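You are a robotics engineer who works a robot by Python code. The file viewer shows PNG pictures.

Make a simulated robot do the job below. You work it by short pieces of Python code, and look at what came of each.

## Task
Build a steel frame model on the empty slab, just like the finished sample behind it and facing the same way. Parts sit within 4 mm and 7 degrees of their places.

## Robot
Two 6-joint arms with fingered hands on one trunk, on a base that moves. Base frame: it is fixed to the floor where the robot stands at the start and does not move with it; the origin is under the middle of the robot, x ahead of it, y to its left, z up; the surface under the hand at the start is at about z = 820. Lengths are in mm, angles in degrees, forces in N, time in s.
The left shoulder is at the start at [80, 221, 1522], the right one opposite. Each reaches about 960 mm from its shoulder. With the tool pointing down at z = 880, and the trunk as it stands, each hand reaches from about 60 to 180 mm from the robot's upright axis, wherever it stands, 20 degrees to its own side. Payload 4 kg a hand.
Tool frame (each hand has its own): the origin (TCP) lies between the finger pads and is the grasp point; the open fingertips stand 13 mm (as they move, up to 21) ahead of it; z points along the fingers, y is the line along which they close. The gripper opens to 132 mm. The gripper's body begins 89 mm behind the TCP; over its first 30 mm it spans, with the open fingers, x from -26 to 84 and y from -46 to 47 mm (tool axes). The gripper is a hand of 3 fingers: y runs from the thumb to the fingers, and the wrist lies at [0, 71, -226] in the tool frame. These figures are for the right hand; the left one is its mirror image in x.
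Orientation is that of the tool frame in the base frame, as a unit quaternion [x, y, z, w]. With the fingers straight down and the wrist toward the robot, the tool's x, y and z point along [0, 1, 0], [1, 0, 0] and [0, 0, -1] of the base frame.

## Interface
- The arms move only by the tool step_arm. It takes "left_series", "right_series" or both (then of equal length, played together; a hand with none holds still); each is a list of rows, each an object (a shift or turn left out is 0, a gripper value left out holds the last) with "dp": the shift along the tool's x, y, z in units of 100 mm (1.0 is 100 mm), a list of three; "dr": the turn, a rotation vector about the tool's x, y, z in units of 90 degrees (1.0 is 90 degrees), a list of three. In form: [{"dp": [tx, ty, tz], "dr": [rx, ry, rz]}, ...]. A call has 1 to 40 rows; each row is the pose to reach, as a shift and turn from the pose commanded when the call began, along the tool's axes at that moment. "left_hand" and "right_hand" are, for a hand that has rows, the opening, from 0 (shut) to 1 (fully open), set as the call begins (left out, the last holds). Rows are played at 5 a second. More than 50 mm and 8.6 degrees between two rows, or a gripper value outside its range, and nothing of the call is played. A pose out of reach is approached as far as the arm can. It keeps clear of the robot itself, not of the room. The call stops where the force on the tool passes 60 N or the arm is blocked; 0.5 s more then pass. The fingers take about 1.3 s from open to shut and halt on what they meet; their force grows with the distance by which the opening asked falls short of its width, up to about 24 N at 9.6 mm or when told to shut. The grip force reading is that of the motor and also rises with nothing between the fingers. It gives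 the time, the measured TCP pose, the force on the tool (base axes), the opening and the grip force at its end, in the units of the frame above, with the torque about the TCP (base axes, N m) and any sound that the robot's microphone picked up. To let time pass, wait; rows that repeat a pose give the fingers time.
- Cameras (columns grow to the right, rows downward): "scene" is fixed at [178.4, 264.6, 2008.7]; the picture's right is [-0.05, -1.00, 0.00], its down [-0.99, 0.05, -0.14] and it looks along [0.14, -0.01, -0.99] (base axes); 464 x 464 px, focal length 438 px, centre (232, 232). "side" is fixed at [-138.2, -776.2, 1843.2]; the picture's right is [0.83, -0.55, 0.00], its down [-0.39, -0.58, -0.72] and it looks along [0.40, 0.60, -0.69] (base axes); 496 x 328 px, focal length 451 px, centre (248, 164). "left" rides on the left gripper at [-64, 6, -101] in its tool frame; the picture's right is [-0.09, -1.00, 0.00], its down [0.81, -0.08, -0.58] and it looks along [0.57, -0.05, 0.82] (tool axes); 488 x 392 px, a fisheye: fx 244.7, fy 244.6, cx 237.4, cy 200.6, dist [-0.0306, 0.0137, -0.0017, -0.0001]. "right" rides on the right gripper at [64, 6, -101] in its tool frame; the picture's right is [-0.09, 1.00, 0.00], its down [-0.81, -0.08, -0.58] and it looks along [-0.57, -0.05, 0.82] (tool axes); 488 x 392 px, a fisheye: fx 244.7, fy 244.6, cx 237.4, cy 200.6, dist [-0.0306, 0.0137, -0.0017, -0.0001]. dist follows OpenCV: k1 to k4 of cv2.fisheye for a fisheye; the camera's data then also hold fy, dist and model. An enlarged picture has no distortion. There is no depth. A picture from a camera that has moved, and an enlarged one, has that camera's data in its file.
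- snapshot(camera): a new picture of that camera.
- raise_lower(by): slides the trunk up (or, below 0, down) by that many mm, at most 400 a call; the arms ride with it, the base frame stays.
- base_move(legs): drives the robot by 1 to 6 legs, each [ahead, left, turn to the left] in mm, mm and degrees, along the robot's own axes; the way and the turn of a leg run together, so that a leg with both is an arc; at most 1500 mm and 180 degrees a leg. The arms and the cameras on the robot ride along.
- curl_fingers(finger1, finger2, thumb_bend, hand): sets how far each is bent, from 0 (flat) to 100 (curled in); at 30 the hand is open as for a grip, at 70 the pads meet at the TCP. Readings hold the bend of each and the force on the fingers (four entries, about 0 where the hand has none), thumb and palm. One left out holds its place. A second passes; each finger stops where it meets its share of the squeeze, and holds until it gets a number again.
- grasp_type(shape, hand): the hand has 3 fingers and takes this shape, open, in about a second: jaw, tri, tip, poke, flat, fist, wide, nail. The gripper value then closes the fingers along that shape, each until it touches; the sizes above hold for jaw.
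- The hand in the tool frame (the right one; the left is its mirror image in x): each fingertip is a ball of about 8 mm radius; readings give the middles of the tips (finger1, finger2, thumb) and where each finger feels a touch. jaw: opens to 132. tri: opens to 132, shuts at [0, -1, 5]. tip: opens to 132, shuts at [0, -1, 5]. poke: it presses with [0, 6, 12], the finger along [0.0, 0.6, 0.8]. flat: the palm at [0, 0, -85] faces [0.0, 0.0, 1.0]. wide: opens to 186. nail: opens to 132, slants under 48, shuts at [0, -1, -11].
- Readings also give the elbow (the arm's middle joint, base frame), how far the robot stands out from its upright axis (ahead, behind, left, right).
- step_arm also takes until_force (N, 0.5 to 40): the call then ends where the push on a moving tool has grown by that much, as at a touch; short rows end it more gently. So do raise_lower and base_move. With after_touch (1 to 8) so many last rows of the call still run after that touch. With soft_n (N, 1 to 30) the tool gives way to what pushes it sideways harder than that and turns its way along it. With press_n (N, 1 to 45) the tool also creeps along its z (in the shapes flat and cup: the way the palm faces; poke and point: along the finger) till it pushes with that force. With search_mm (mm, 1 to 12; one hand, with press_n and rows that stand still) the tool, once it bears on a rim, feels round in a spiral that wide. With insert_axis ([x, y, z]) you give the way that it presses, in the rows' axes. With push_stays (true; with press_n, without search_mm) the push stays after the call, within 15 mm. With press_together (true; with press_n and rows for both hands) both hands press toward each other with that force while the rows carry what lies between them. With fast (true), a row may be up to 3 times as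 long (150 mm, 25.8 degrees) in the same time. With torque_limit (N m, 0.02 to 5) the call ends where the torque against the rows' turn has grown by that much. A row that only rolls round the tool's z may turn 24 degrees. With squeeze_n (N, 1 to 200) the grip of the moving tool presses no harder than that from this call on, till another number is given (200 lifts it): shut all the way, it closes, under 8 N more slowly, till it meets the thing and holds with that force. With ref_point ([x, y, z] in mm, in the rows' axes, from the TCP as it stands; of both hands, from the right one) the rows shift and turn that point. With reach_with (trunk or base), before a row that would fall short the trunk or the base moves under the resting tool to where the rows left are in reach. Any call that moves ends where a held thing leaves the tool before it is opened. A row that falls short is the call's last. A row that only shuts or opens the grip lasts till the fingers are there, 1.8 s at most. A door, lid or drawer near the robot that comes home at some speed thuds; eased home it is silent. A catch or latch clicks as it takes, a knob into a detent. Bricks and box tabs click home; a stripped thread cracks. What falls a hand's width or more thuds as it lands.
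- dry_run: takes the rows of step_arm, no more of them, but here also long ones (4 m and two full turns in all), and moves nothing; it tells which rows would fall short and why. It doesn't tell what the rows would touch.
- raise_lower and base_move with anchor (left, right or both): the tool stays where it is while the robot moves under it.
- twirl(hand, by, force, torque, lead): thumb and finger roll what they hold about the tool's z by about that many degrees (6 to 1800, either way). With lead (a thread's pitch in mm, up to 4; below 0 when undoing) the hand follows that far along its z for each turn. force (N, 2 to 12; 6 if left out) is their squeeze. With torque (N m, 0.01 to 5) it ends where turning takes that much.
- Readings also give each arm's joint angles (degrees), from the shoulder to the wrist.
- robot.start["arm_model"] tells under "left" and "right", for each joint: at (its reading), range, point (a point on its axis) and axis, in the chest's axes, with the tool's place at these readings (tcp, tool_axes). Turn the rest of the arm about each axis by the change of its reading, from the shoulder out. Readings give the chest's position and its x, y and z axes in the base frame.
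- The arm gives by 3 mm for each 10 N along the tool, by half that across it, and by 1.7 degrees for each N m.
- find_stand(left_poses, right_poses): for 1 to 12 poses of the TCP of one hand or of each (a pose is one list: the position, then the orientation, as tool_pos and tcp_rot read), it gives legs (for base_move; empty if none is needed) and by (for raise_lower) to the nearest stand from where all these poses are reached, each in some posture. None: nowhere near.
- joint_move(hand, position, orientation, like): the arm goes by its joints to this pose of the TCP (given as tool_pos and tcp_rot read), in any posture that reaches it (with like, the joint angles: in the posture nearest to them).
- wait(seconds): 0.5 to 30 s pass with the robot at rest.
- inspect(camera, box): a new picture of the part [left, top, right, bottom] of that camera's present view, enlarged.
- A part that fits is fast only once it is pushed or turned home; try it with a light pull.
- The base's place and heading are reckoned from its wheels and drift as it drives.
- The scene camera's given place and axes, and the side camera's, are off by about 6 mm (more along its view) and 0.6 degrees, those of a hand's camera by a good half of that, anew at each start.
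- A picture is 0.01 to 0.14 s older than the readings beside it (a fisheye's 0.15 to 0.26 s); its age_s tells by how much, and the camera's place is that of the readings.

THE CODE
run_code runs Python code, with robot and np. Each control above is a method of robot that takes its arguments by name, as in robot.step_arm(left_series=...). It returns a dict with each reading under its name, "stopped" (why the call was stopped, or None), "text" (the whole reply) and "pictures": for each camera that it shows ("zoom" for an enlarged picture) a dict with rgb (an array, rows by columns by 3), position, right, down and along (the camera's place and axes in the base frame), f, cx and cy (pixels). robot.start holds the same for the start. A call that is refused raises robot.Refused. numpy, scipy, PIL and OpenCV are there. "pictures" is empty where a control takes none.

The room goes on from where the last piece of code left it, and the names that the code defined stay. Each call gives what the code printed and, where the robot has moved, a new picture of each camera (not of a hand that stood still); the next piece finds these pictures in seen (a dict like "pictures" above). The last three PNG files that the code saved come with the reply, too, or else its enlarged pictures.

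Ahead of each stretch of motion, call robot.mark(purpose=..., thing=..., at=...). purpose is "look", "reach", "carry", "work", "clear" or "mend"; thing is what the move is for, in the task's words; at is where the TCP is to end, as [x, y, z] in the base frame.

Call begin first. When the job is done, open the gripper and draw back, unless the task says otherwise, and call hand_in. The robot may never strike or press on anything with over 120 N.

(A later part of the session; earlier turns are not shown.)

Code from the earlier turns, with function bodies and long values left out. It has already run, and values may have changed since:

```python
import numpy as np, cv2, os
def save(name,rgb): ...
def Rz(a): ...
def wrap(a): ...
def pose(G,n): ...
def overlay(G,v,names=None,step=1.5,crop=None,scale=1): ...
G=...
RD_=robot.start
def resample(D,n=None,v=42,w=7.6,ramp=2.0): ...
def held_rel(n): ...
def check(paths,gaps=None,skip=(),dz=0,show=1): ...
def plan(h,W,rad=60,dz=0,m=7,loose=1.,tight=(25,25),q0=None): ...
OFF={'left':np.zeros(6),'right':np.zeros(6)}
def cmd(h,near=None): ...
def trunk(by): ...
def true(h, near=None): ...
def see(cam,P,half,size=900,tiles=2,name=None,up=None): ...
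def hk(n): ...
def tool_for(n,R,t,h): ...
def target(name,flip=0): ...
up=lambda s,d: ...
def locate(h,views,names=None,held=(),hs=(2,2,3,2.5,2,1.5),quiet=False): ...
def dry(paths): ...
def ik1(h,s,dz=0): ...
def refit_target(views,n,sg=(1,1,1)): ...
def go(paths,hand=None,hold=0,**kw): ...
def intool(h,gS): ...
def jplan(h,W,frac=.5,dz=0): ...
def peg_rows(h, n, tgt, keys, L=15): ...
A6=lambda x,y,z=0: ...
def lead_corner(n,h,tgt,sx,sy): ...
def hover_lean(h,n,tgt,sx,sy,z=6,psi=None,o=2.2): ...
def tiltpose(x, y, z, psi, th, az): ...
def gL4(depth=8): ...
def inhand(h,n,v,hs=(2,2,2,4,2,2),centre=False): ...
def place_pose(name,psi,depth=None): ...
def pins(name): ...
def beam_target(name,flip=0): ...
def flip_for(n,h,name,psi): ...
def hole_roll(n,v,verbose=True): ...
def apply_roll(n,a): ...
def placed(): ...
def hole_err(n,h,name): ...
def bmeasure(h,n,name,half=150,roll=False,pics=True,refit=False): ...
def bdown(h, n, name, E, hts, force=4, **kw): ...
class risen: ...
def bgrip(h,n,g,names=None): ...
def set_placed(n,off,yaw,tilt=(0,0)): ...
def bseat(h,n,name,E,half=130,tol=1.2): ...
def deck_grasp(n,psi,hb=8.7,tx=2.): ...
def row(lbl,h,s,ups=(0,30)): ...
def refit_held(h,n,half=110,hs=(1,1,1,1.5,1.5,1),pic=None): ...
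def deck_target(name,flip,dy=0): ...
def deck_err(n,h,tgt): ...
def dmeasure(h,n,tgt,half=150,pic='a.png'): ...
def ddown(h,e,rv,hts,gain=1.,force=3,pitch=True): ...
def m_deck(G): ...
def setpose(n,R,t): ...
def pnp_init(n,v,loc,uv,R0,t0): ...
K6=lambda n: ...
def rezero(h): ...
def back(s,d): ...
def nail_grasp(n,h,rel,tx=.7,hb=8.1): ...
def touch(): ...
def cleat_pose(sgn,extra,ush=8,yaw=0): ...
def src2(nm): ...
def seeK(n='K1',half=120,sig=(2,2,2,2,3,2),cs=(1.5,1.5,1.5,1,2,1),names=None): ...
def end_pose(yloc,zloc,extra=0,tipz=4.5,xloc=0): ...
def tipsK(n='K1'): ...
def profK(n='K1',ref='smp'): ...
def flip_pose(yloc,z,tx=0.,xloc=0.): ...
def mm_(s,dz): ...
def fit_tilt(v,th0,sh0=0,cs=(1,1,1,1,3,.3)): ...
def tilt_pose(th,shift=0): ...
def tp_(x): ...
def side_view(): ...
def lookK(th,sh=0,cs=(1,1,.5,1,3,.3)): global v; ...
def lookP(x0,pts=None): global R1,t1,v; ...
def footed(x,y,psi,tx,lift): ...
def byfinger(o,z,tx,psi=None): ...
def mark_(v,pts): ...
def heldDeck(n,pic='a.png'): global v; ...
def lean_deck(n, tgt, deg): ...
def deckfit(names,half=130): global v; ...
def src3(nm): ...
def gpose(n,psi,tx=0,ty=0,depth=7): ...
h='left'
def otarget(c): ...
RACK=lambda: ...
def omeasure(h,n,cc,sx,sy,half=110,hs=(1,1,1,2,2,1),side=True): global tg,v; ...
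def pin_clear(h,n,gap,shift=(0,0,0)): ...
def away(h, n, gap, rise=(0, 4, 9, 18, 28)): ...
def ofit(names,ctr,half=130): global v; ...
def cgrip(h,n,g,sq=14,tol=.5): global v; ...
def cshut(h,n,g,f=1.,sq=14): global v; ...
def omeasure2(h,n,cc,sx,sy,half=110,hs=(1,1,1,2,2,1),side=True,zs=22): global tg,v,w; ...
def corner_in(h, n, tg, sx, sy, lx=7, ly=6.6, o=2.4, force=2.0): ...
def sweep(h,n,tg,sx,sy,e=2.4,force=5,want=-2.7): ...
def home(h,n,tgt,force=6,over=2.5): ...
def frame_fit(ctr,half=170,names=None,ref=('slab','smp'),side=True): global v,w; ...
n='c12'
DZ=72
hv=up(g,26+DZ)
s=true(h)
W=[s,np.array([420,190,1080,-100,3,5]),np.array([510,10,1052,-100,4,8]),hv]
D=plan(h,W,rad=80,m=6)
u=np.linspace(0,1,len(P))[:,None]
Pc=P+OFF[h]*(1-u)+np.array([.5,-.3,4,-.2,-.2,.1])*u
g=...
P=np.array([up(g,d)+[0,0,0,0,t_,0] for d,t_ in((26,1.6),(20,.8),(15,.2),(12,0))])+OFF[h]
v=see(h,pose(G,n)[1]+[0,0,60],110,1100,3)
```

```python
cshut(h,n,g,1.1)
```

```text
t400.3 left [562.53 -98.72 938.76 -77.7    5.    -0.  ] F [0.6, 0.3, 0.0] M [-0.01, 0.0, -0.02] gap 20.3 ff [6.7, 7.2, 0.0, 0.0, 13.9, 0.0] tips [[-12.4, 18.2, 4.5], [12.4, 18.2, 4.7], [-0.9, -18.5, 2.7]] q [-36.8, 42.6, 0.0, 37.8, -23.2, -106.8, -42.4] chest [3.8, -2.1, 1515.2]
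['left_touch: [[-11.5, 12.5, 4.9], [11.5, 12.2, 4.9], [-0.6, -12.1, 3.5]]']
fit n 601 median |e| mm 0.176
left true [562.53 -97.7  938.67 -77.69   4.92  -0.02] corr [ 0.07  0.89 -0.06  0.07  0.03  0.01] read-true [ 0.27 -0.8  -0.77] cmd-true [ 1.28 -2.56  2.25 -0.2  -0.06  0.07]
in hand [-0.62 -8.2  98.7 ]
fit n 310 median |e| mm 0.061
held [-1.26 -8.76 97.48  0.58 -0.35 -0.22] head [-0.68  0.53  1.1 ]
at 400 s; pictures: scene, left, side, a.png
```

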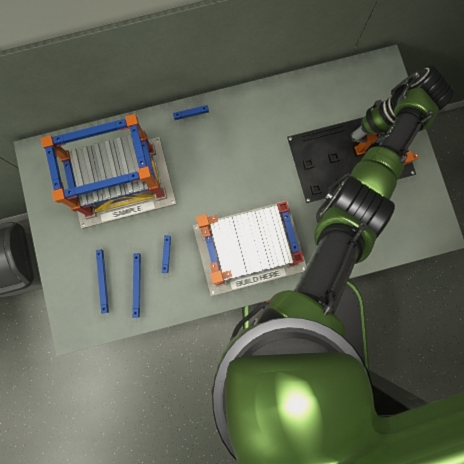

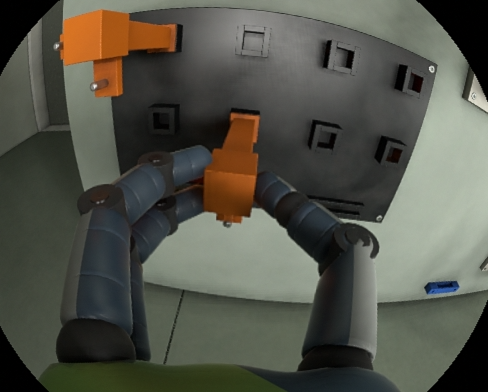

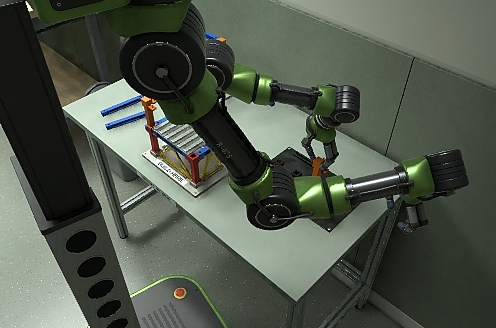

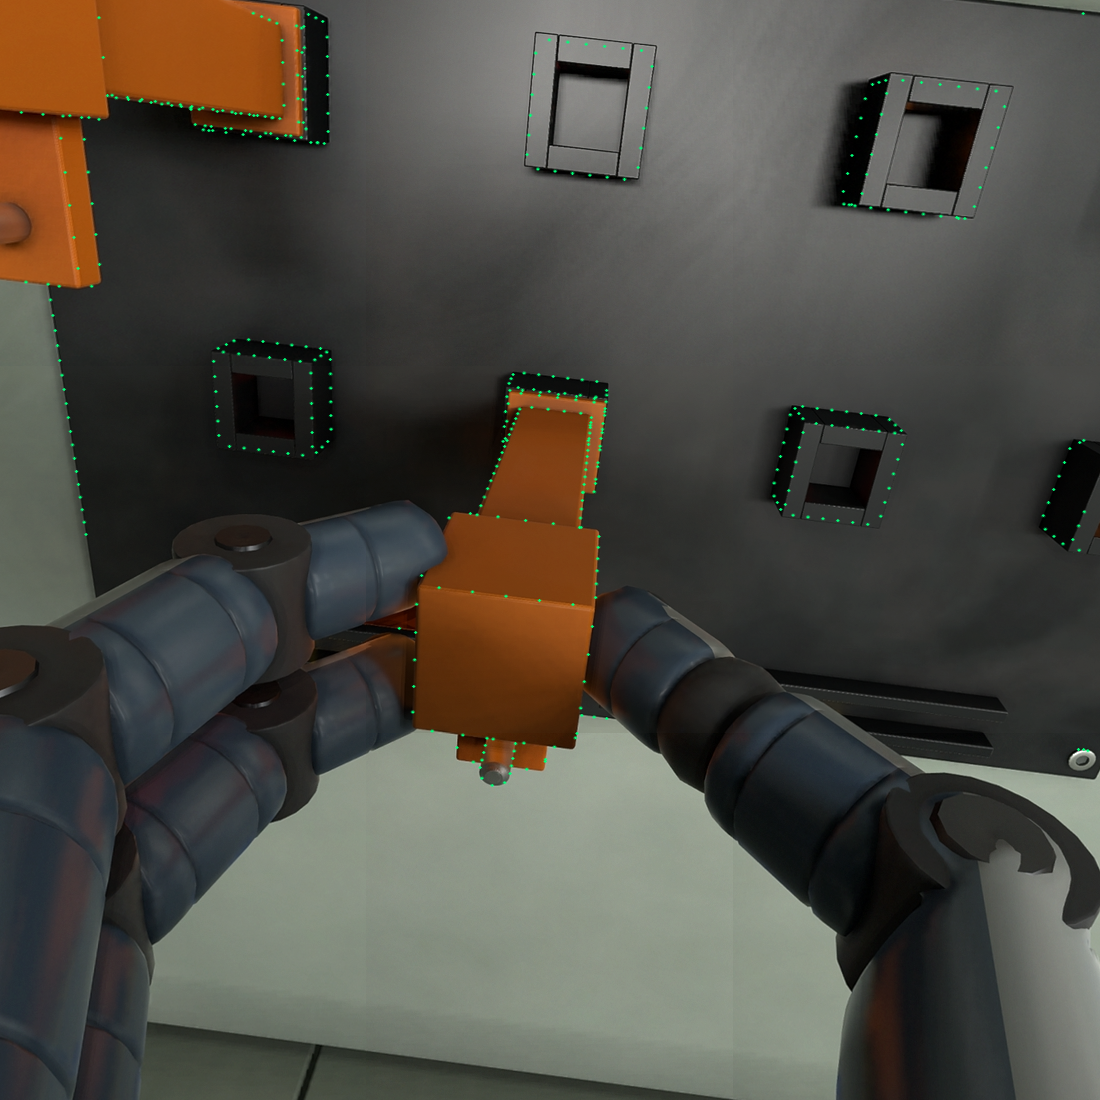

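```python
cc='BR'; tg=otarget(cc); sx,sy=-1,-1; s0=tool_for(n,*tg,h); s0[3]=102+wrap(s0[3]-102)
robot.mark(purpose='carry',thing='back-right upper column',at=[float(x) for x in s0[:3]])
trunk(1586-RD_['chest position'][2]); touch()
v=see(h,true(h)[:3]-[0,0,110],150,1200,3); locate(h,[v],names=RACK(),held=[n]); s=true(h)
hv=hover_lean(h,n,tg,sx,sy,z=9,psi=102)-OFF[h]
W=[s,tiltpose(562,-80,1005,-38,17,-32),tiltpose(510,-10,1035,30,19,-28),np.array([440,70,1090,88,8,-5]),up(hv,20),hv]
for w_ in W: print(np.round(w_,1),ik1(h,w_))
D=jplan(h,W); P=resample(D,ramp=2.5); check({h:P},{h:22},show=1)
```

```text
t401.7 left [ 561.75  -98.41 1009.52  -77.67    4.94   -0.04] F [-0.2, 0.9, -1.5] M [-0.03, 0.0, -0.01] gap 20.3 ff [6.8, 7.2, 0.0, 0.0, 13.8, 0.0] tips [[-12.4, 18.2, 4.5], [12.4, 18.2, 4.7], [-0.9, -18.5, 2.7]] q [-36.8, 42.2, 0.0, 38.8, -23.3, -107.5, -42.7] chest [3.9, -2.6, 1583.8]
t401.7 right [ 542.18 -403.33 1073.44 -103.02   -0.35   -0.27] F [-1.4, -0.5, 0.6] M [-0.01, -0.03, -0.01] gap 42.3 ff [0.0, 0.1, 0.0, 0.1, 0.1, 0.0] tips [[12.0, 29.8, -11.0], [-11.5, 28.7, -11.2], [0.0, -30.8, -11.5]] q [29.5, 20.9, 0.0, 84.4, 42.1, -112.2, 87.6] chest [3.9, -2.6, 1583.8]
trunk moved 68.59999999999991
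['left_touch: [[-12.4, 11.6, 4.2], [12.0, 12.4, 5.1], [0.3, -11.9, 3.8]]']
fit n 1177 median |e| mm 0.151
fit n 302 median |e| mm 0.066
held c12 [-1.28 -8.87 97.28  0.67 -0.27 -0.23] sd [0.09 0.05 0.18 0.04 0.06 0.1 ]
left true [ 561.85  -97.38 1009.38  -77.69    4.91    0.06] corr [-0.05  0.95 -0.25  0.05 -0.09 -0.02] read-true [ 1.45 -1.52 -0.48] cmd-true [ 1.96 -2.88  2.35 -0.19 -0.05 -0.01]
[ 561.9  -97.4 1009.4  -77.7    4.9    0.1] (array([ -36.67,   42.6 ,    0.  ,   38.21,  -23.21, -107.21,  -42.7 ]), np.float64(7.785543873732664))
[ 562.   -80.  1005.   -38.3   16.9    1.8] (array([ -32.58,   31.09,    0.  ,   58.56,   -3.82, -112.45,   -5.57]), np.float64(2.5511261195401147))
[ 510.   -10.  1035.    31.4    9.9  -16.3] (array([ -20.45,   11.26,    0.  ,   91.38,   34.23, -108.81,   54.26]), np.float64(6.18642860537372))
[ 440   70 1090   88    8   -5] (array([ -17.77,   -0.64,    0.  ,  116.43,   30.14, -100.34,  113.3 ]), np.float64(14.657495536236084))
[ 377.9  122.9 1091.2  103.5   13.    -7.4] (array([-17.73, -12.8 ,   0.  , 128.84,  19.96, -95.72, 123.48]), np.float64(18.162219034859987))
[ 377.9  122.9 1071.2  103.5   13.    -7.4] (array([-17.74, -13.83,   0.  , 126.22,  19.87, -92.28, 122.24]), np.float64(20.784078633563468))
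 0 | l [ 562  -97 1009  -76    5    0] q[ -37   42   39  -23 -107  -41] m  8   84 c03 held   56 rack | arms 154
 1 | l [ 564  -97 1007  -72    7    1] q[ -36   41   41  -20 -108  -37] m  7   84 c03 held   55 rack | arms 159
 2 | l [ 565  -96 1005  -66   10    2] q[ -35   39   44  -17 -109  -31] m  6   86 c03 held   52 rack | arms 169
 3 | l [ 566  -94 1004  -59   12    3] q[ -35   37   48  -14 -110  -25] m  5   89 c03 held   52 rack | arms 180
 4 | l [ 566  -90 1004  -51   14    3] q[ -34   35   52  -10 -111  -18] m  4   93 c03 held   51 rack | arms 191
 5 | l [ 567  -85 1003  -44   16    2] q[ -33   33   56   -6 -111  -11] m  4   99 c03 held   52 rack | arms 200
 6 | l [ 566  -79 1004  -36   18    1] q[ -32   31   59   -3 -111   -4] m  4  105 c03 held   53 rack | arms 201
 7 | l [ 565  -72 1005  -29   20   -1] q[ -31   28   63    1 -111    2] m  4  112 c03 held   55 rack | arms 203
 8 | l [ 563  -64 1006  -21   21   -3] q[ -30   26   66    5 -111    9] m  4  120 c03 held   57 rack | arms 206
 9 | l [ 560  -56 1008  -12   21   -5] q[ -28   24   70   10 -111   15] m  4  126 c03 held   60 rack | arms 212
10 | l [ 555  -48 1011   -4   21   -8] q[ -27   22   74   14 -111   22] m  4  132 c03 held   64 rack | arms 218
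11 | l [ 550  -39 1014    4   20  -10] q[ -26   20   77   18 -110   29] m  5  138 c03 held   68 rack | arms 227
12 | l [ 543  -30 1019   12   19  -12] q[ -24   18   81   22 -110   35] m  5  145 c03 held   70 rack | arms 237
13 | l [ 535  -20 1024   19   17  -13] q[ -23   15   85   25 -109   43] m  6  148 p_oFL held   74 rack | arms 248
14 | l [ 527   -9 1029   27   15  -14] q[ -22   13   88   28 -109   50] m  6  141 p_oFL held   79 rack | arms 260
15 | l [ 518    2 1035   34   14  -13] q[ -21   11   92   30 -108   57] m  7  135 p_oFL held   85 rack | arms 273
16 | l [ 509   13 1042   41   12  -13] q[ -20   10   96   31 -107   65] m  8  131 p_oFL held   93 rack | arms 287
17 | l [ 499   24 1048   49   11  -12] q[ -20    8   99   32 -106   73] m  9  128 p_oFL held   98 rack | arms 296
18 | l [ 489   35 1055   56   10  -11] q[ -19    6  102   32 -105   80] m 10  126 p_oFL held  105 rack | arms 296
19 | l [ 480   45 1062   63   10   -9] q[ -19    5  106   32 -104   88] m 11  126 p_oFL held  113 rack | arms 296
20 | l [ 468   55 1069   70   10   -8] q[ -19    3  109   31 -103   95] m 12  126 p_oFL held   97 p_rBR | arms 296
21 | l [ 455   65 1076   78   10   -7] q[ -18    1  112   30 -102  102] m 13  128 p_oFL held   79 p_rBR | arms 296
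22 | l [ 439   75 1082   85   10   -6] q[ -18   -1  116   29 -100  109] m 15  127 p_rBR held   62 p_rBR | arms 297
23 | l [ 420   88 1087   93   10   -6] q[-18  -5 120  27 -99 116] m 16  127 p_rBR held   40 p_rBR | arms 299
24 | l [ 393  110 1088  100   12   -7] q[-18 -10 126  22 -97 121] m 18  122 p_kR held   25 p_rBR | arms 302
25 | l [ 378  123 1080  104   13   -7] q[-18 -13 127  20 -94 123] m 20  111 p_kR held   16 p_rBR | arms 302
26 | l [ 378  123 1071  104   13   -7] q[-18 -14 126  20 -92 122] m 21  103 p_kR held    7 p_rBR | arms 302
{'left m': (3.6, 7), 'left': (83.6, 'c03', 0), 'arms': (154, 0)}
at 402 s; pictures: scene, right, left, side, 2722_zoom.png, 2723_zoom.png, 2724_zoom.png
```

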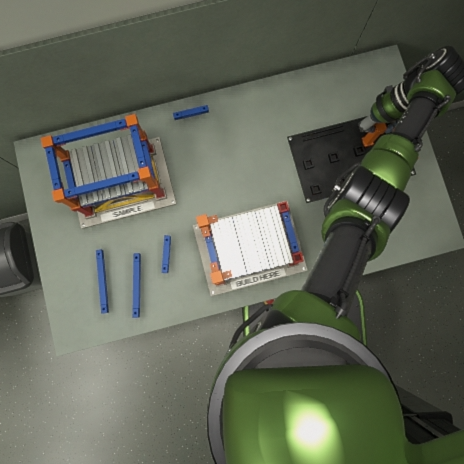

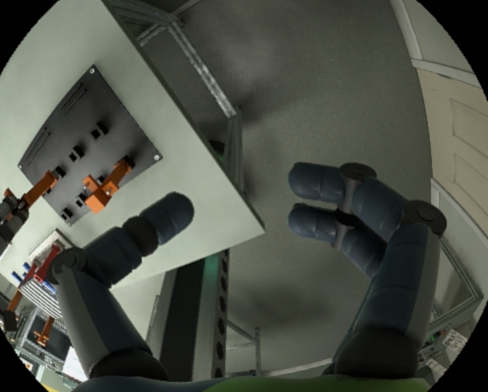

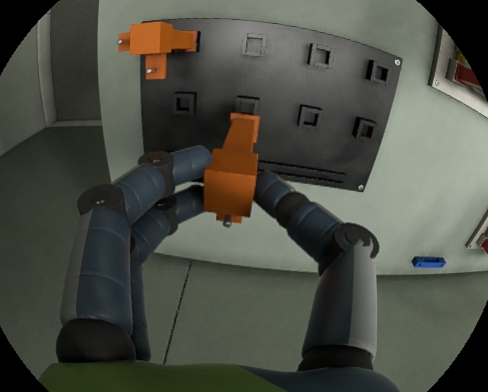

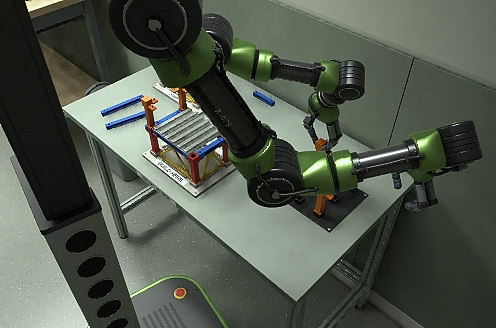

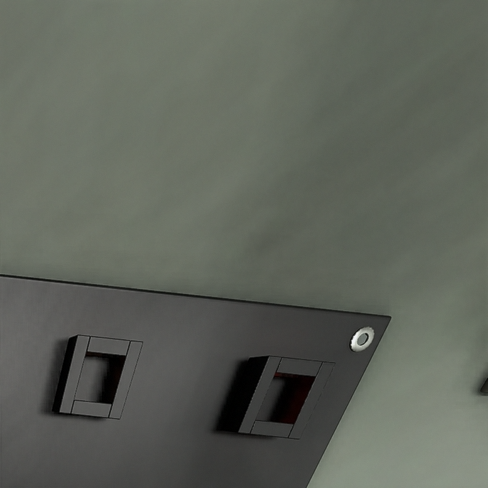

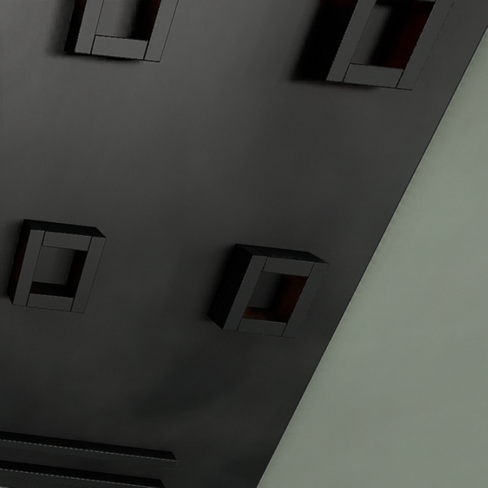

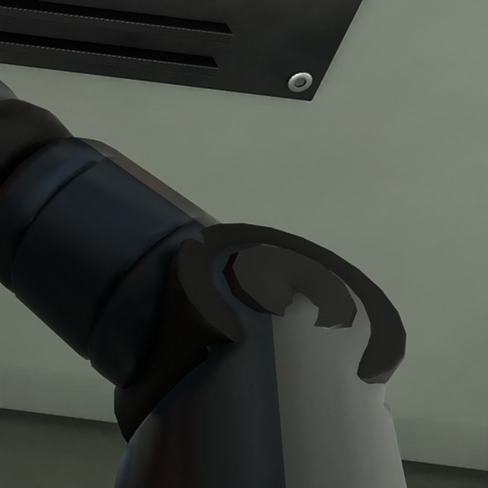

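```python
hv=hover_lean(h,n,tg,sx,sy,z=11,psi=102)-OFF[h]
W=[s,tiltpose(560,-76,1005,-38,18,-32),tiltpose(510,-10,1035,30,19,-28),np.array([440,70,1090,88,8,-5]),up(hv,18),hv]
D=jplan(h,W); P=resample(D,ramp=2.5); check({h:P},{h:22},show=0)
u=np.linspace(0,1,len(P))[:,None]; Pc=P+OFF[h]*(1-u)+np.array([1.8,-1,3.5,-.2,-.1,0])*u
if dry({h:Pc}):
    go({h:Pc},hold=2); touch(); omeasure2(h,n,cc,sx,sy,hs=(2,2,2,2.5,2,1.5),side=False)
```

```text
{'left m': (3.6, 7), 'left': (83.6, 'c03', 0), 'arms': (154, 0)}
['every row is in reach']
t408.3 left [ 378.34  123.71 1074.75  103.52   12.97   -7.13] F [-0.4, -0.6, -1.2] M [0.02, -0.02, 0.0] gap 19.5 ff [6.1, 6.6, 0.0, 0.1, 12.8, 0.1] tips [[-11.8, 17.1, 5.4], [11.6, 17.3, 5.2], [0.3, -18.9, 3.3]] q [-17.8, -14.0, 0.0, 126.9, 20.0, -92.8, 122.5] chest [2.4, 0.1, 1585.2]
['left_touch: [[-12.2, 10.7, 4.2], [10.6, 10.5, 4.8], [-0.1, -12.9, 4.2]]']
fit n 2031 median |e| mm 0.171
left true [ 377.18  124.05 1074.69  103.47   12.88   -7.03] corr [-1.01  0.54 -0.12 -0.12  0.08 -0.03] read-true [ 0.12 -0.85 -1.09] cmd-true [ 2.56 -2.13  2.02 -0.13  0.04 -0.39]
p_rBR moved in my model by [ 0.19 -0.27  0.59]
fit n 382 median |e| mm 0.071
held [-0.67 -8.47 97.84  0.18  0.   -0.24] sd [0.07 0.04 0.16 0.03 0.05 0.09] head [-0.67  0.14  1.39]
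peg centre (slab axes) [ 0.23  4.15 11.82] corner heights over the rim [10.03 11.71 11.93 13.61] lean [-6.81 -7.8 ]
yaw -0.50
at 408 s; pictures: scene, left, side, a.png
```

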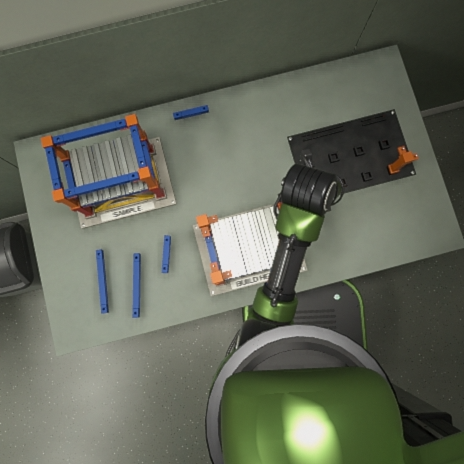

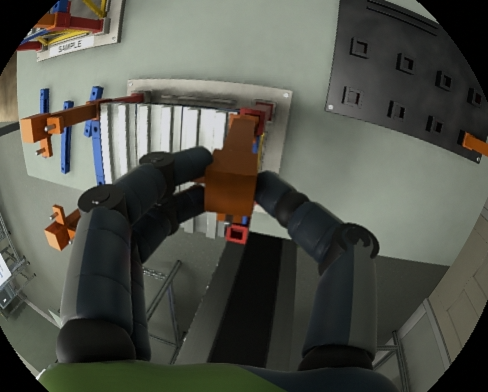

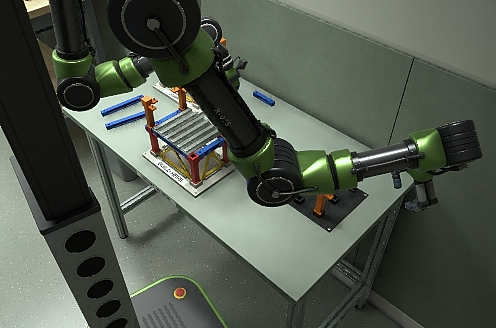

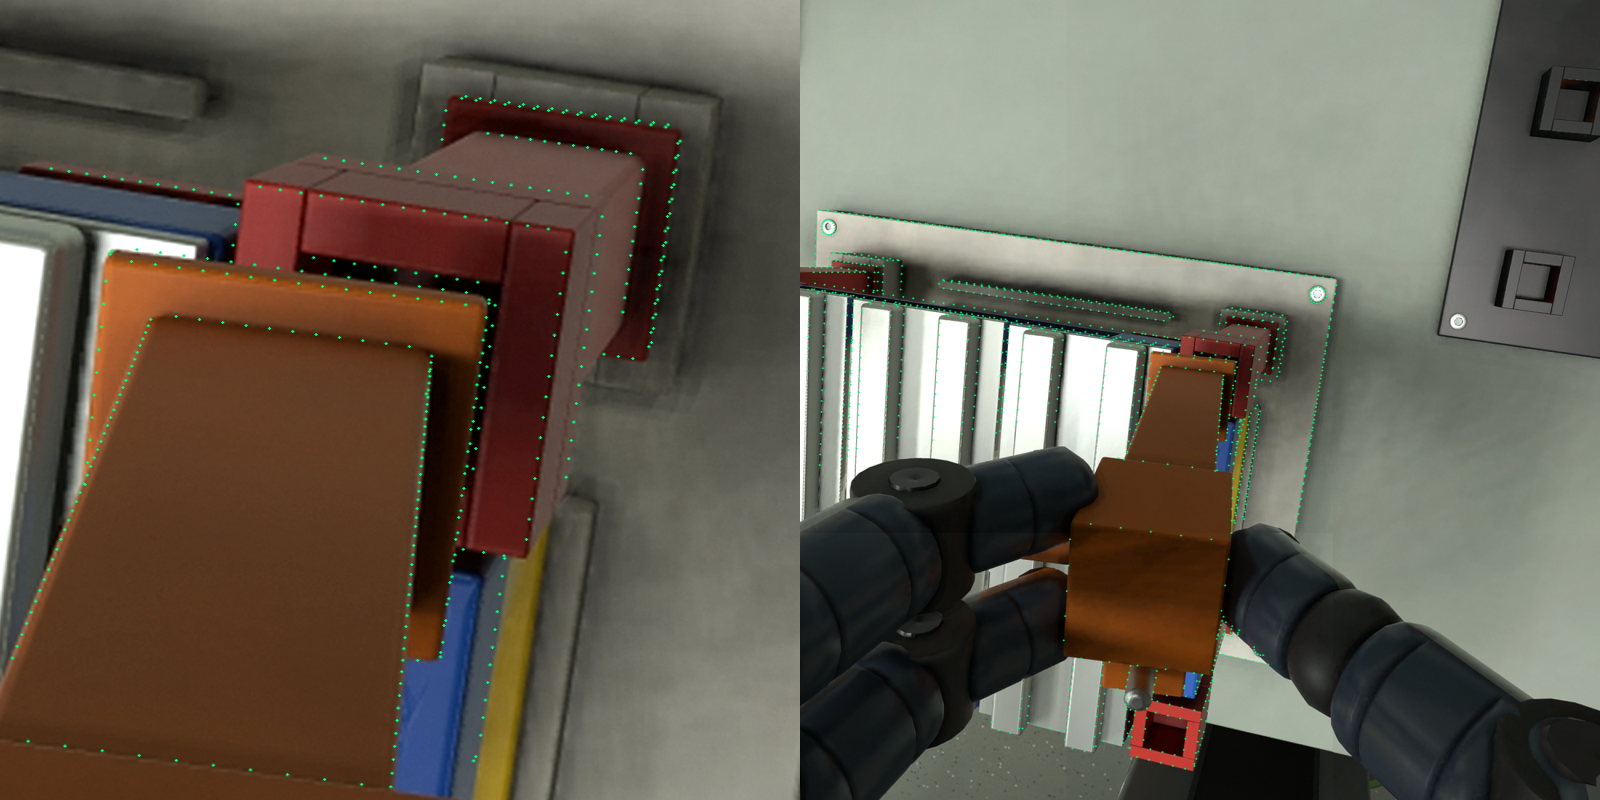

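```python
def corner_in(h,n,tg,sx,sy,lx=7.5,ly=7.5,o=2.1,force=3.,lo_want=-1.5):
    w_=7*(np.tan(np.radians(lx))+np.tan(np.radians(ly))); ctr,lo=lead_corner(n,h,tg,sx,sy); de=-lo_want-w_
    ds=[d for d in(de-7,de-4,de-2) if d>-ctr[2]+.5]+[de-.8,de]
    P=peg_rows(h,n,tg,[(-o*sx,-o*sy,d,lx*sx,ly*sy) for d in ds]); P[:,3]=cmd(h)[3]+wrap(P[:,3]-cmd(h)[3])
    print('margins',[round(ik1(h,s_-OFF[h])[1]) for s_ in P]); return go({h:P},until_force=force,hold=1)
corner_in(h,n,tg,sx,sy); touch(); omeasure2(h,n,cc,sx,sy,side=False)
```

```text
peg centre (slab axes) [ 0.23  4.15 11.82] corner heights over the rim [10.03 11.71 11.93 13.61] lean [-6.81 -7.8 ]
margins [21, 22, 22, 22, 22]
t409.8 left [ 378.51  122.68 1062.94  104.22   12.16   -7.9 ] F [-0.2, 0.0, -0.1] M [-0.04, -0.01, 0.0] gap 19.4 ff [6.1, 6.8, 0.0, 0.0, 13.0, 0.0] tips [[-11.8, 17.1, 5.4], [11.6, 17.3, 5.2], [0.3, -18.9, 3.3]] q [-17.8, -15.0, 0.0, 125.6, 20.0, -89.4, 121.8] chest [2.2, 0.1, 1585.3]
['left_touch: [[-11.8, 11.2, 4.2], [11.8, 11.0, 4.7], [-0.2, -12.7, 4.2]]']
fit n 2108 median |e| mm 0.165
left true [ 378.75  122.24 1063.03  104.16   12.14   -7.92] corr [ 0.17 -0.48  0.12 -0.01 -0.03 -0.07] read-true [-1.65 -0.14 -0.73] cmd-true [ 1.89 -1.53  2.13 -0.23  0.35 -0.21]
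p_rBR moved in my model by [ 0.   -0.06  0.25]
fit n 363 median |e| mm 0.074
held [-1.13 -6.63 98.16 -1.34 -0.31 -0.21] sd [0.07 0.05 0.16 0.04 0.05 0.1 ] head [-0.62 -0.59  1.52]
peg centre (slab axes) [3.5  3.11 0.41] corner heights over the rim [-1.62  0.35  0.47  2.44] lean [-7.9  -8.68]
yaw -0.12
at 410 s; pictures: scene, left, side, a.png
```

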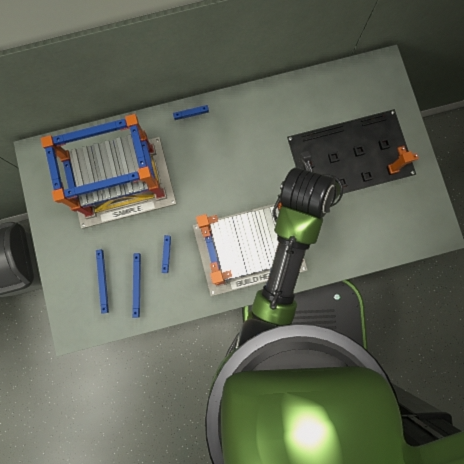

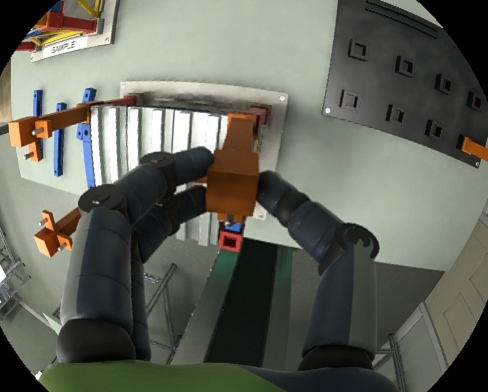

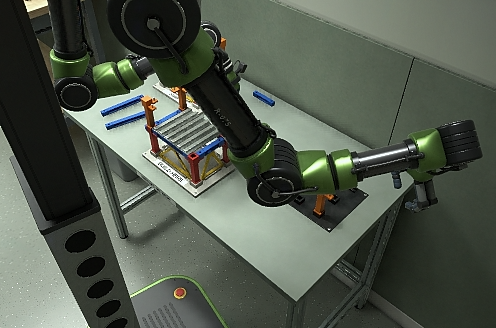

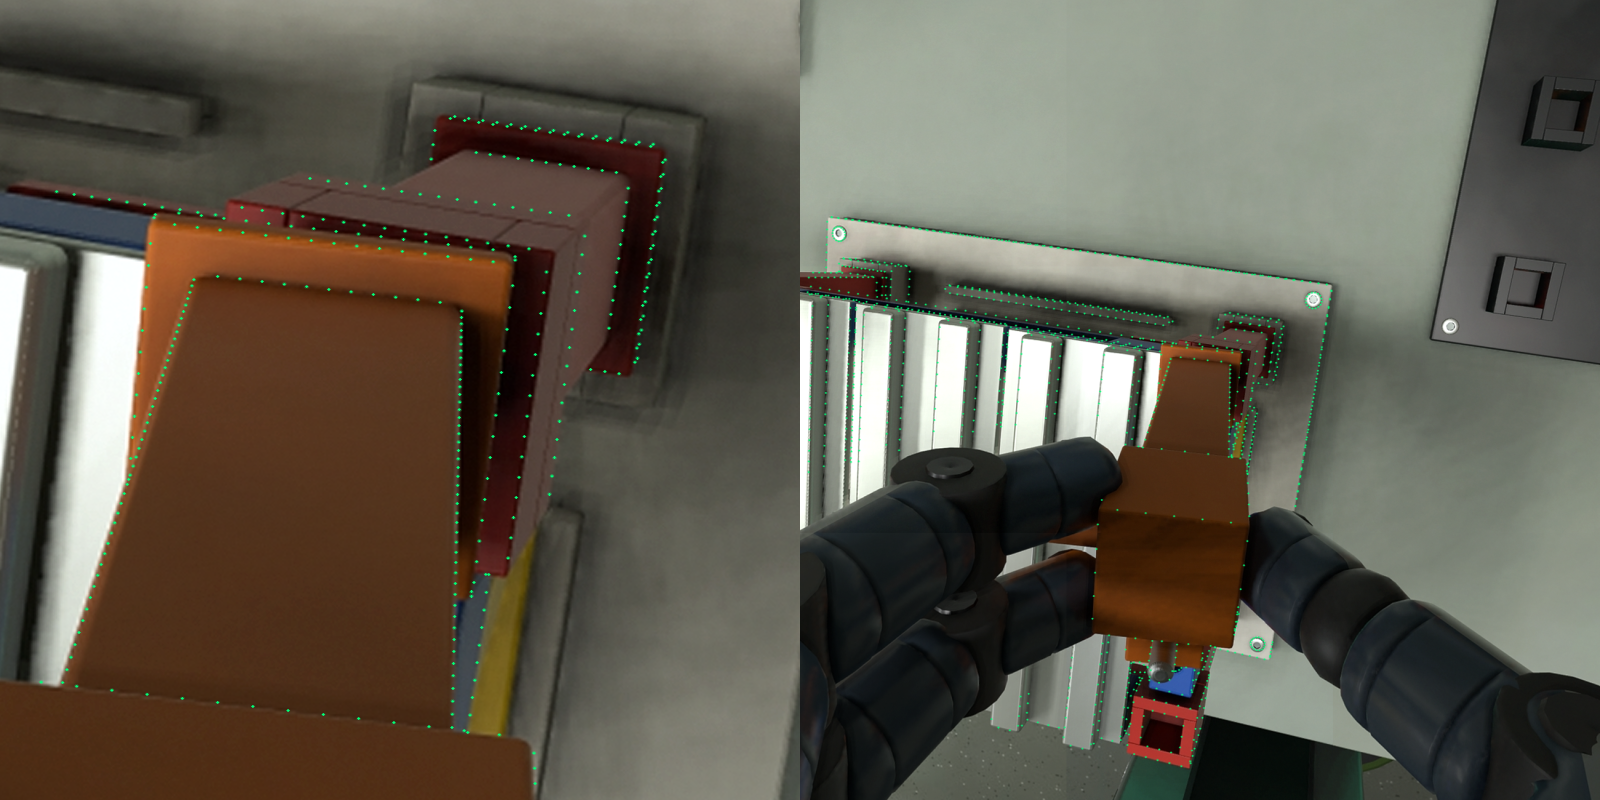

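```python
def slide(h,n,tg,sx,sy,e=1.4,lift=.9):
    ctr,lo=lead_corner(n,h,tg,sx,sy); c=cmd(h); sh=A6(e*sx-ctr[0],e*sy-ctr[1])
    P=np.array([up(c,lift)+sh*.1,up(c,lift)+sh*.45,up(c,lift*.9)+sh*.8,up(c,lift*.6)+sh]); return go({h:P},hold=1)
slide(h,n,tg,sx,sy); touch(); omeasure2(h,n,cc,sx,sy,side=False)
```

```text
peg centre (slab axes) [3.5  3.11 0.41] corner heights over the rim [-1.62  0.35  0.47  2.44] lean [-7.9  -8.68]
t410.8 left [ 374.17  119.35 1063.32  104.15   12.21   -7.94] F [-0.1, -0.4, -1.2] M [-0.01, 0.0, 0.01] gap 18.8 ff [6.5, 6.7, 0.0, 0.0, 13.6, 0.1] tips [[-11.8, 17.1, 5.4], [11.6, 17.3, 5.2], [0.3, -18.9, 3.3]] q [-18.8, -15.4, 0.0, 126.0, 19.6, -89.2, 122.8] chest [2.0, 0.1, 1585.2]
['left_touch: [[-12.1, 10.5, 4.4], [11.2, 11.3, 4.8], [0.4, -12.6, 5.3]]']
fit n 2072 median |e| mm 0.171
left true [ 375.03  119.24 1064.2   104.16   12.11   -7.88] corr [ 0.93  0.12  0.85 -0.11  0.03  0.02] read-true [-0.33 -0.04 -0.6 ] cmd-true [ 1.77 -3.99  1.5  -0.23  0.38 -0.26]
p_rBR moved in my model by [-0.01 -0.   -0.28]
fit n 364 median |e| mm 0.069
held [-1.51 -6.51 98.18 -1.28 -0.53 -0.18] sd [0.07 0.05 0.16 0.04 0.05 0.1 ] head [-0.63 -0.36  1.55]
peg centre (slab axes) [-0.42  1.01  1.61] corner heights over the rim [-0.42  1.58  1.64  3.65] lean [-8.06 -8.58]
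yaw 0.10
at 411 s; pictures: scene, left, side, a.png
```

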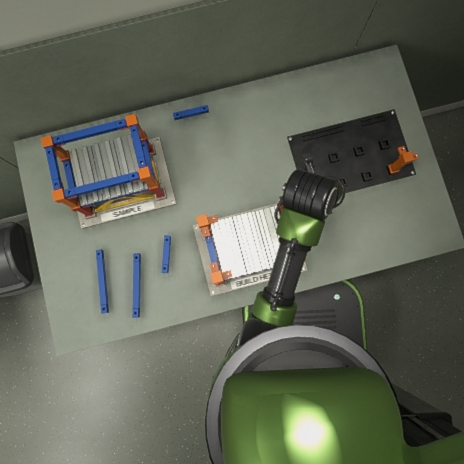

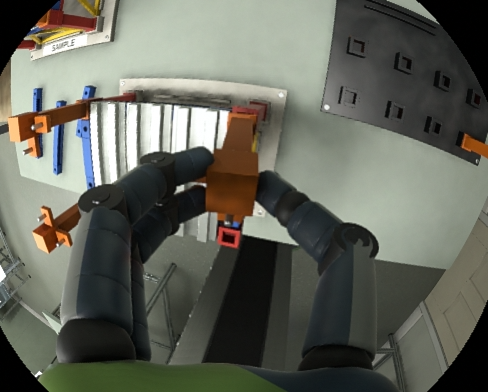

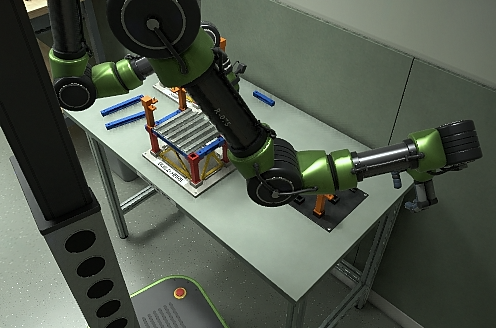

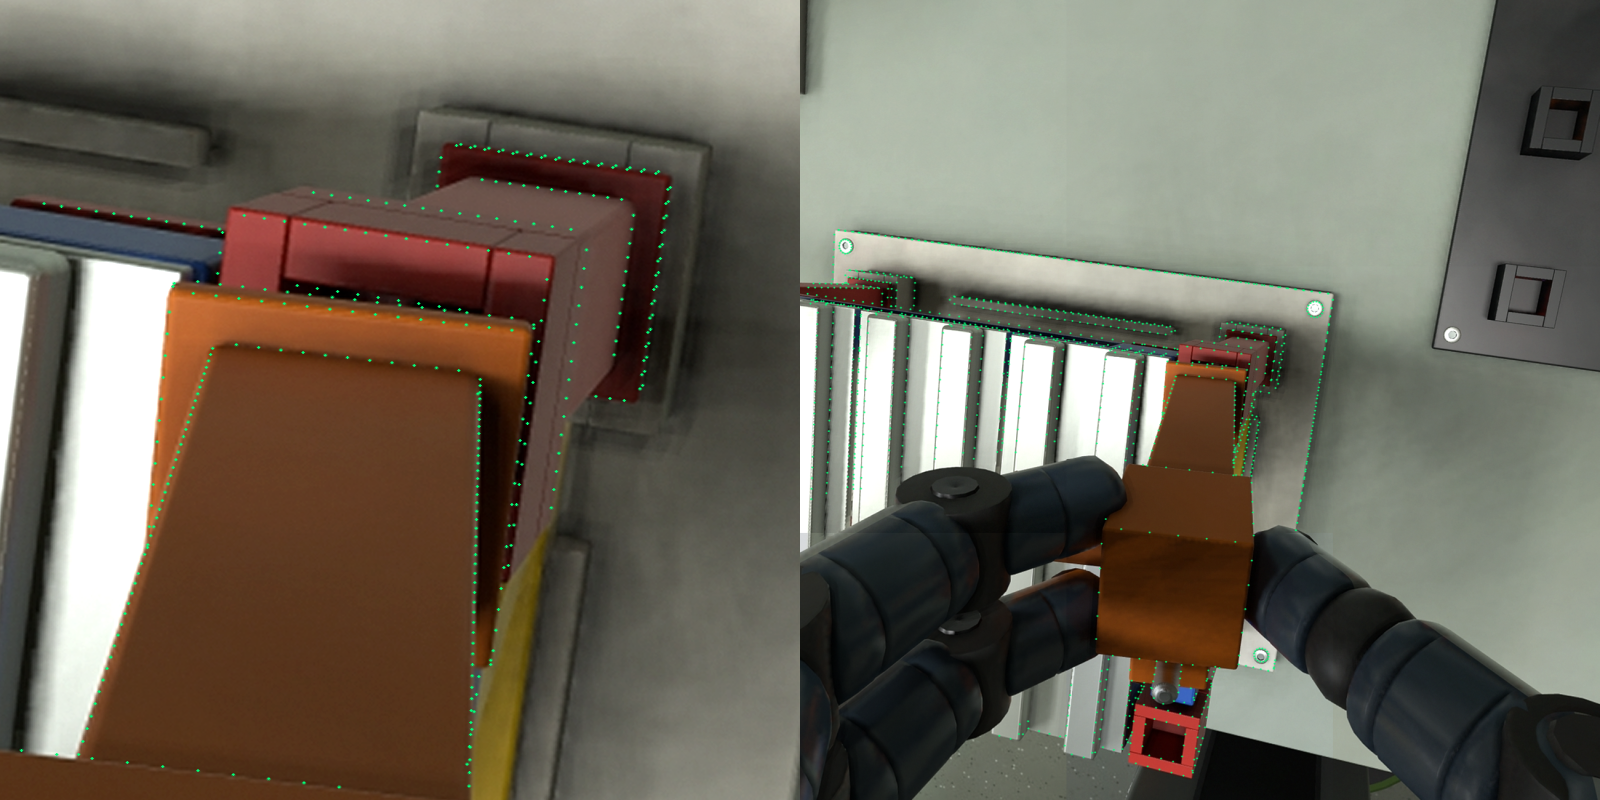

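```python
c=cmd(h); P=np.array([c+A6(*d) for d in((.8,0,-.4),(.9,-.3,-1.1),(.2,-1.3,-1.3),(-.5,-2.2,-1.5),(-.5,-2.3,-2.8),(-.4,-2.2,-4.2),(-.3,-2.1,-5.5))])
go({h:P},until_force=3.5); touch(); omeasure2(h,n,cc,sx,sy,side=False)
```

```text
t412.6 left [ 374.34  114.32 1057.84  104.16   12.25   -7.94] F [0.5, 1.4, -1.6] M [0.09, -0.01, 0.01] gap 18.9 ff [6.5, 6.6, 0.0, 0.0, 12.8, 0.0] tips [[-11.8, 17.1, 5.4], [11.6, 17.3, 5.2], [0.3, -18.9, 3.3]] q [-19.8, -15.4, 0.0, 124.9, 19.1, -87.8, 123.2] chest [2.2, 0.3, 1585.3]
['left_touch: [[-11.8, 10.6, 5.0], [10.2, 11.1, 4.8], [0.8, -12.9, 4.8]]']
fit n 2162 median |e| mm 0.170
left true [ 375.17  114.91 1058.15  104.16   12.17   -7.88] corr [ 0.9   0.78  0.28 -0.09  0.03  0.02] read-true [-0.97 -0.81 -1.45] cmd-true [ 1.77 -1.77  2.06 -0.24  0.32 -0.26]
p_rBR moved in my model by [-0.03  0.18 -0.11]
fit n 361 median |e| mm 0.073
held [-3.15 -3.62 98.53 -3.09 -1.62 -0.12] sd [0.07 0.05 0.16 0.04 0.05 0.11] head [-0.44 -0.53  1.78]
peg centre (slab axes) [ 0.64  0.05 -3.81] corner heights over the rim [-6.19 -3.94 -3.67 -1.42] lean [ -9.09 -10.43]
yaw 0.10
at 413 s; pictures: scene, left, side, a.png
```

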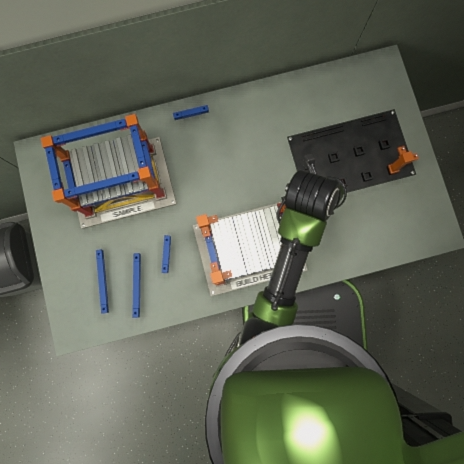

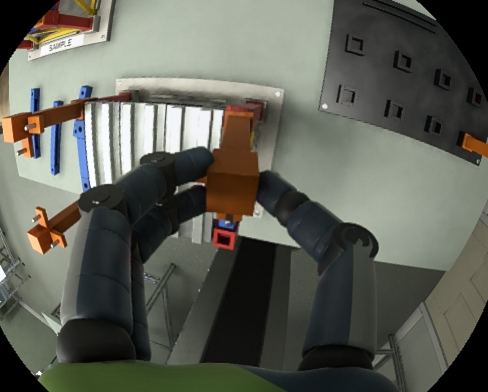

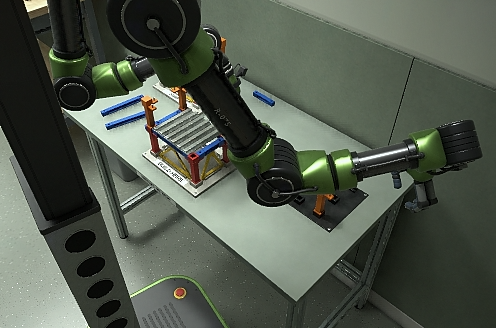

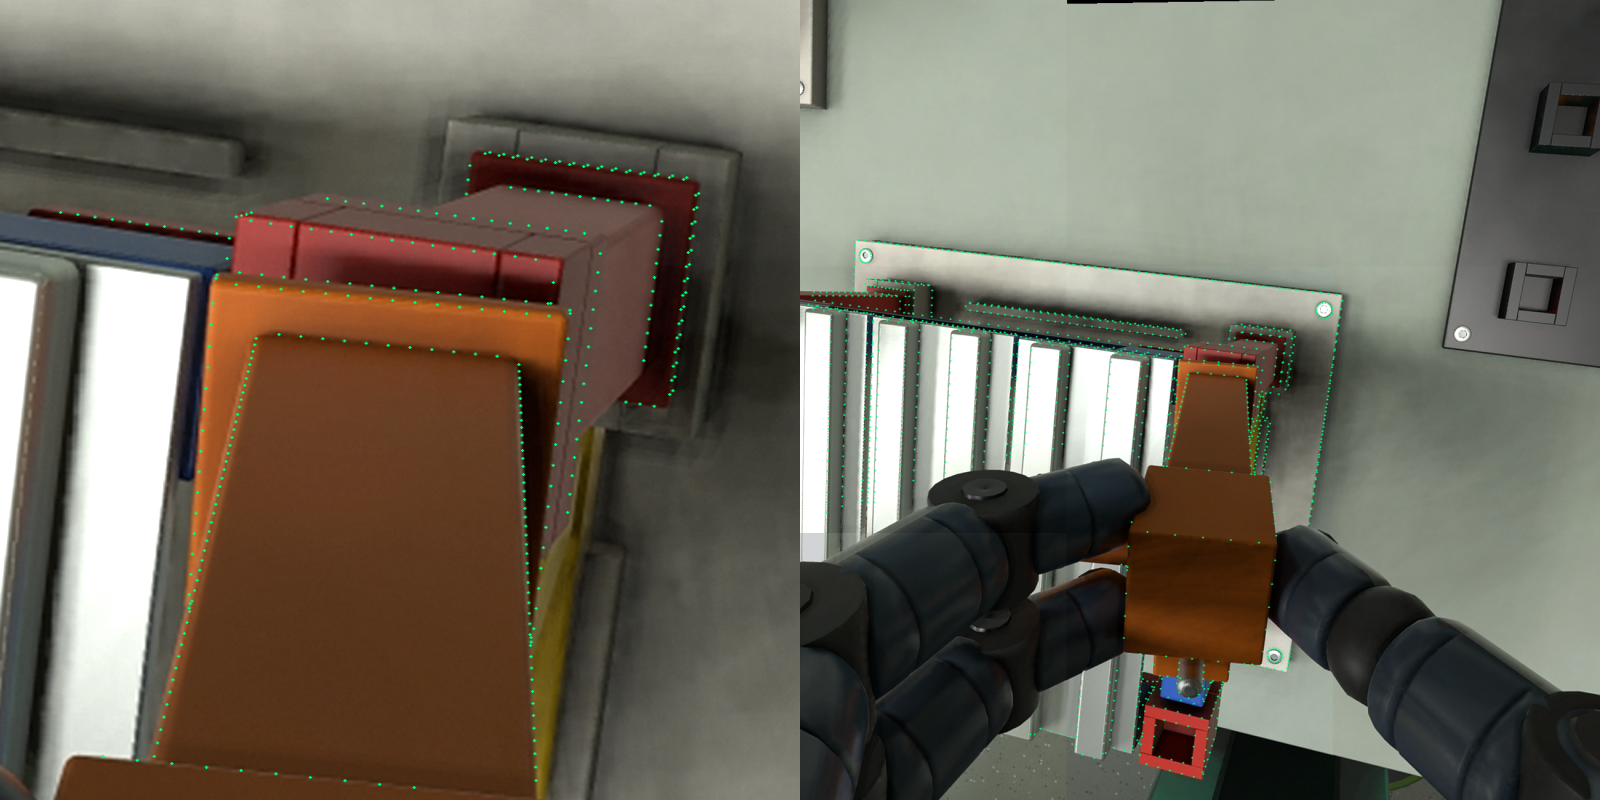

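```python
def relax(n,r):
    Rr,tr=held_rel(n); hd=Rr@[0,0,G['cT']-10]+tr; ks=hk(n)
    for k,x in zip(ks[3:],r): G[k]=x
    Rr,_=held_rel(n)
    for k,x in zip(ks[:3],hd-Rr@[0,0,G['cT']-10]): G[k]=x
relax(n,(-1.8,-.9,-.12)); tg=otarget(cc); print(np.round(Rz(G['slab.a']).T@(tg[1]-target('oBR')[1]),2))
home(h,n,tg); touch(); omeasure2(h,n,cc,sx,sy,side=False)
```

```text
[0.17 0.39 0.15]
margins [23, 23, 21, 20, 20, 20, 20, 20]
t415.2 left [ 388.5   139.01 1049.63  102.9     3.65    0.72] F [-0.6, -0.2, 0.5] M [-0.02, 0.02, 0.0] gap 18.5 ff [6.3, 7.8, 0.0, 0.0, 14.2, 0.0] tips [[-11.8, 17.1, 5.4], [11.6, 17.3, 5.2], [-0.3, -18.4, 4.0]] q [-5.0, -11.8, 0.0, 120.1, 34.7, -94.9, 115.3] chest [2.5, 0.2, 1585.2]
  >> stopped in row 8 (left hand): the force on the tool changed by as much as was asked; the commanded pose now lies on the row's line, as far along as the tool got []
['left_touch: [[-11.6, 12.2, 5.4], [11.2, 11.8, 5.5], [0.2, -12.4, 3.6]]']
fit n 1602 median |e| mm 0.155
left true [ 388.75  138.73 1049.64  102.9     3.63    0.83] corr [ 0.43 -0.18 -0.12 -0.05  0.1   0.01] read-true [-0.95  0.77 -0.54] cmd-true [ 0.78 -1.85  2.04 -0.27 -0.19 -0.2 ]
p_rBR moved in my model by [ 0.1  -0.17 -0.48]
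fit n 380 median |e| mm 0.067
held [-1.53 -6.66 97.93 -0.92 -0.51 -0.36] sd [0.07 0.04 0.16 0.03 0.06 0.1 ] head [-0.66  0.08  1.34]
peg centre (slab axes) [  0.51  -0.13 -15.18] corner heights over the rim [-15.26 -15.19 -15.17 -15.1 ] lean [0.3  0.37]
yaw 0.79
at 415 s; pictures: scene, left, side, a.png
```

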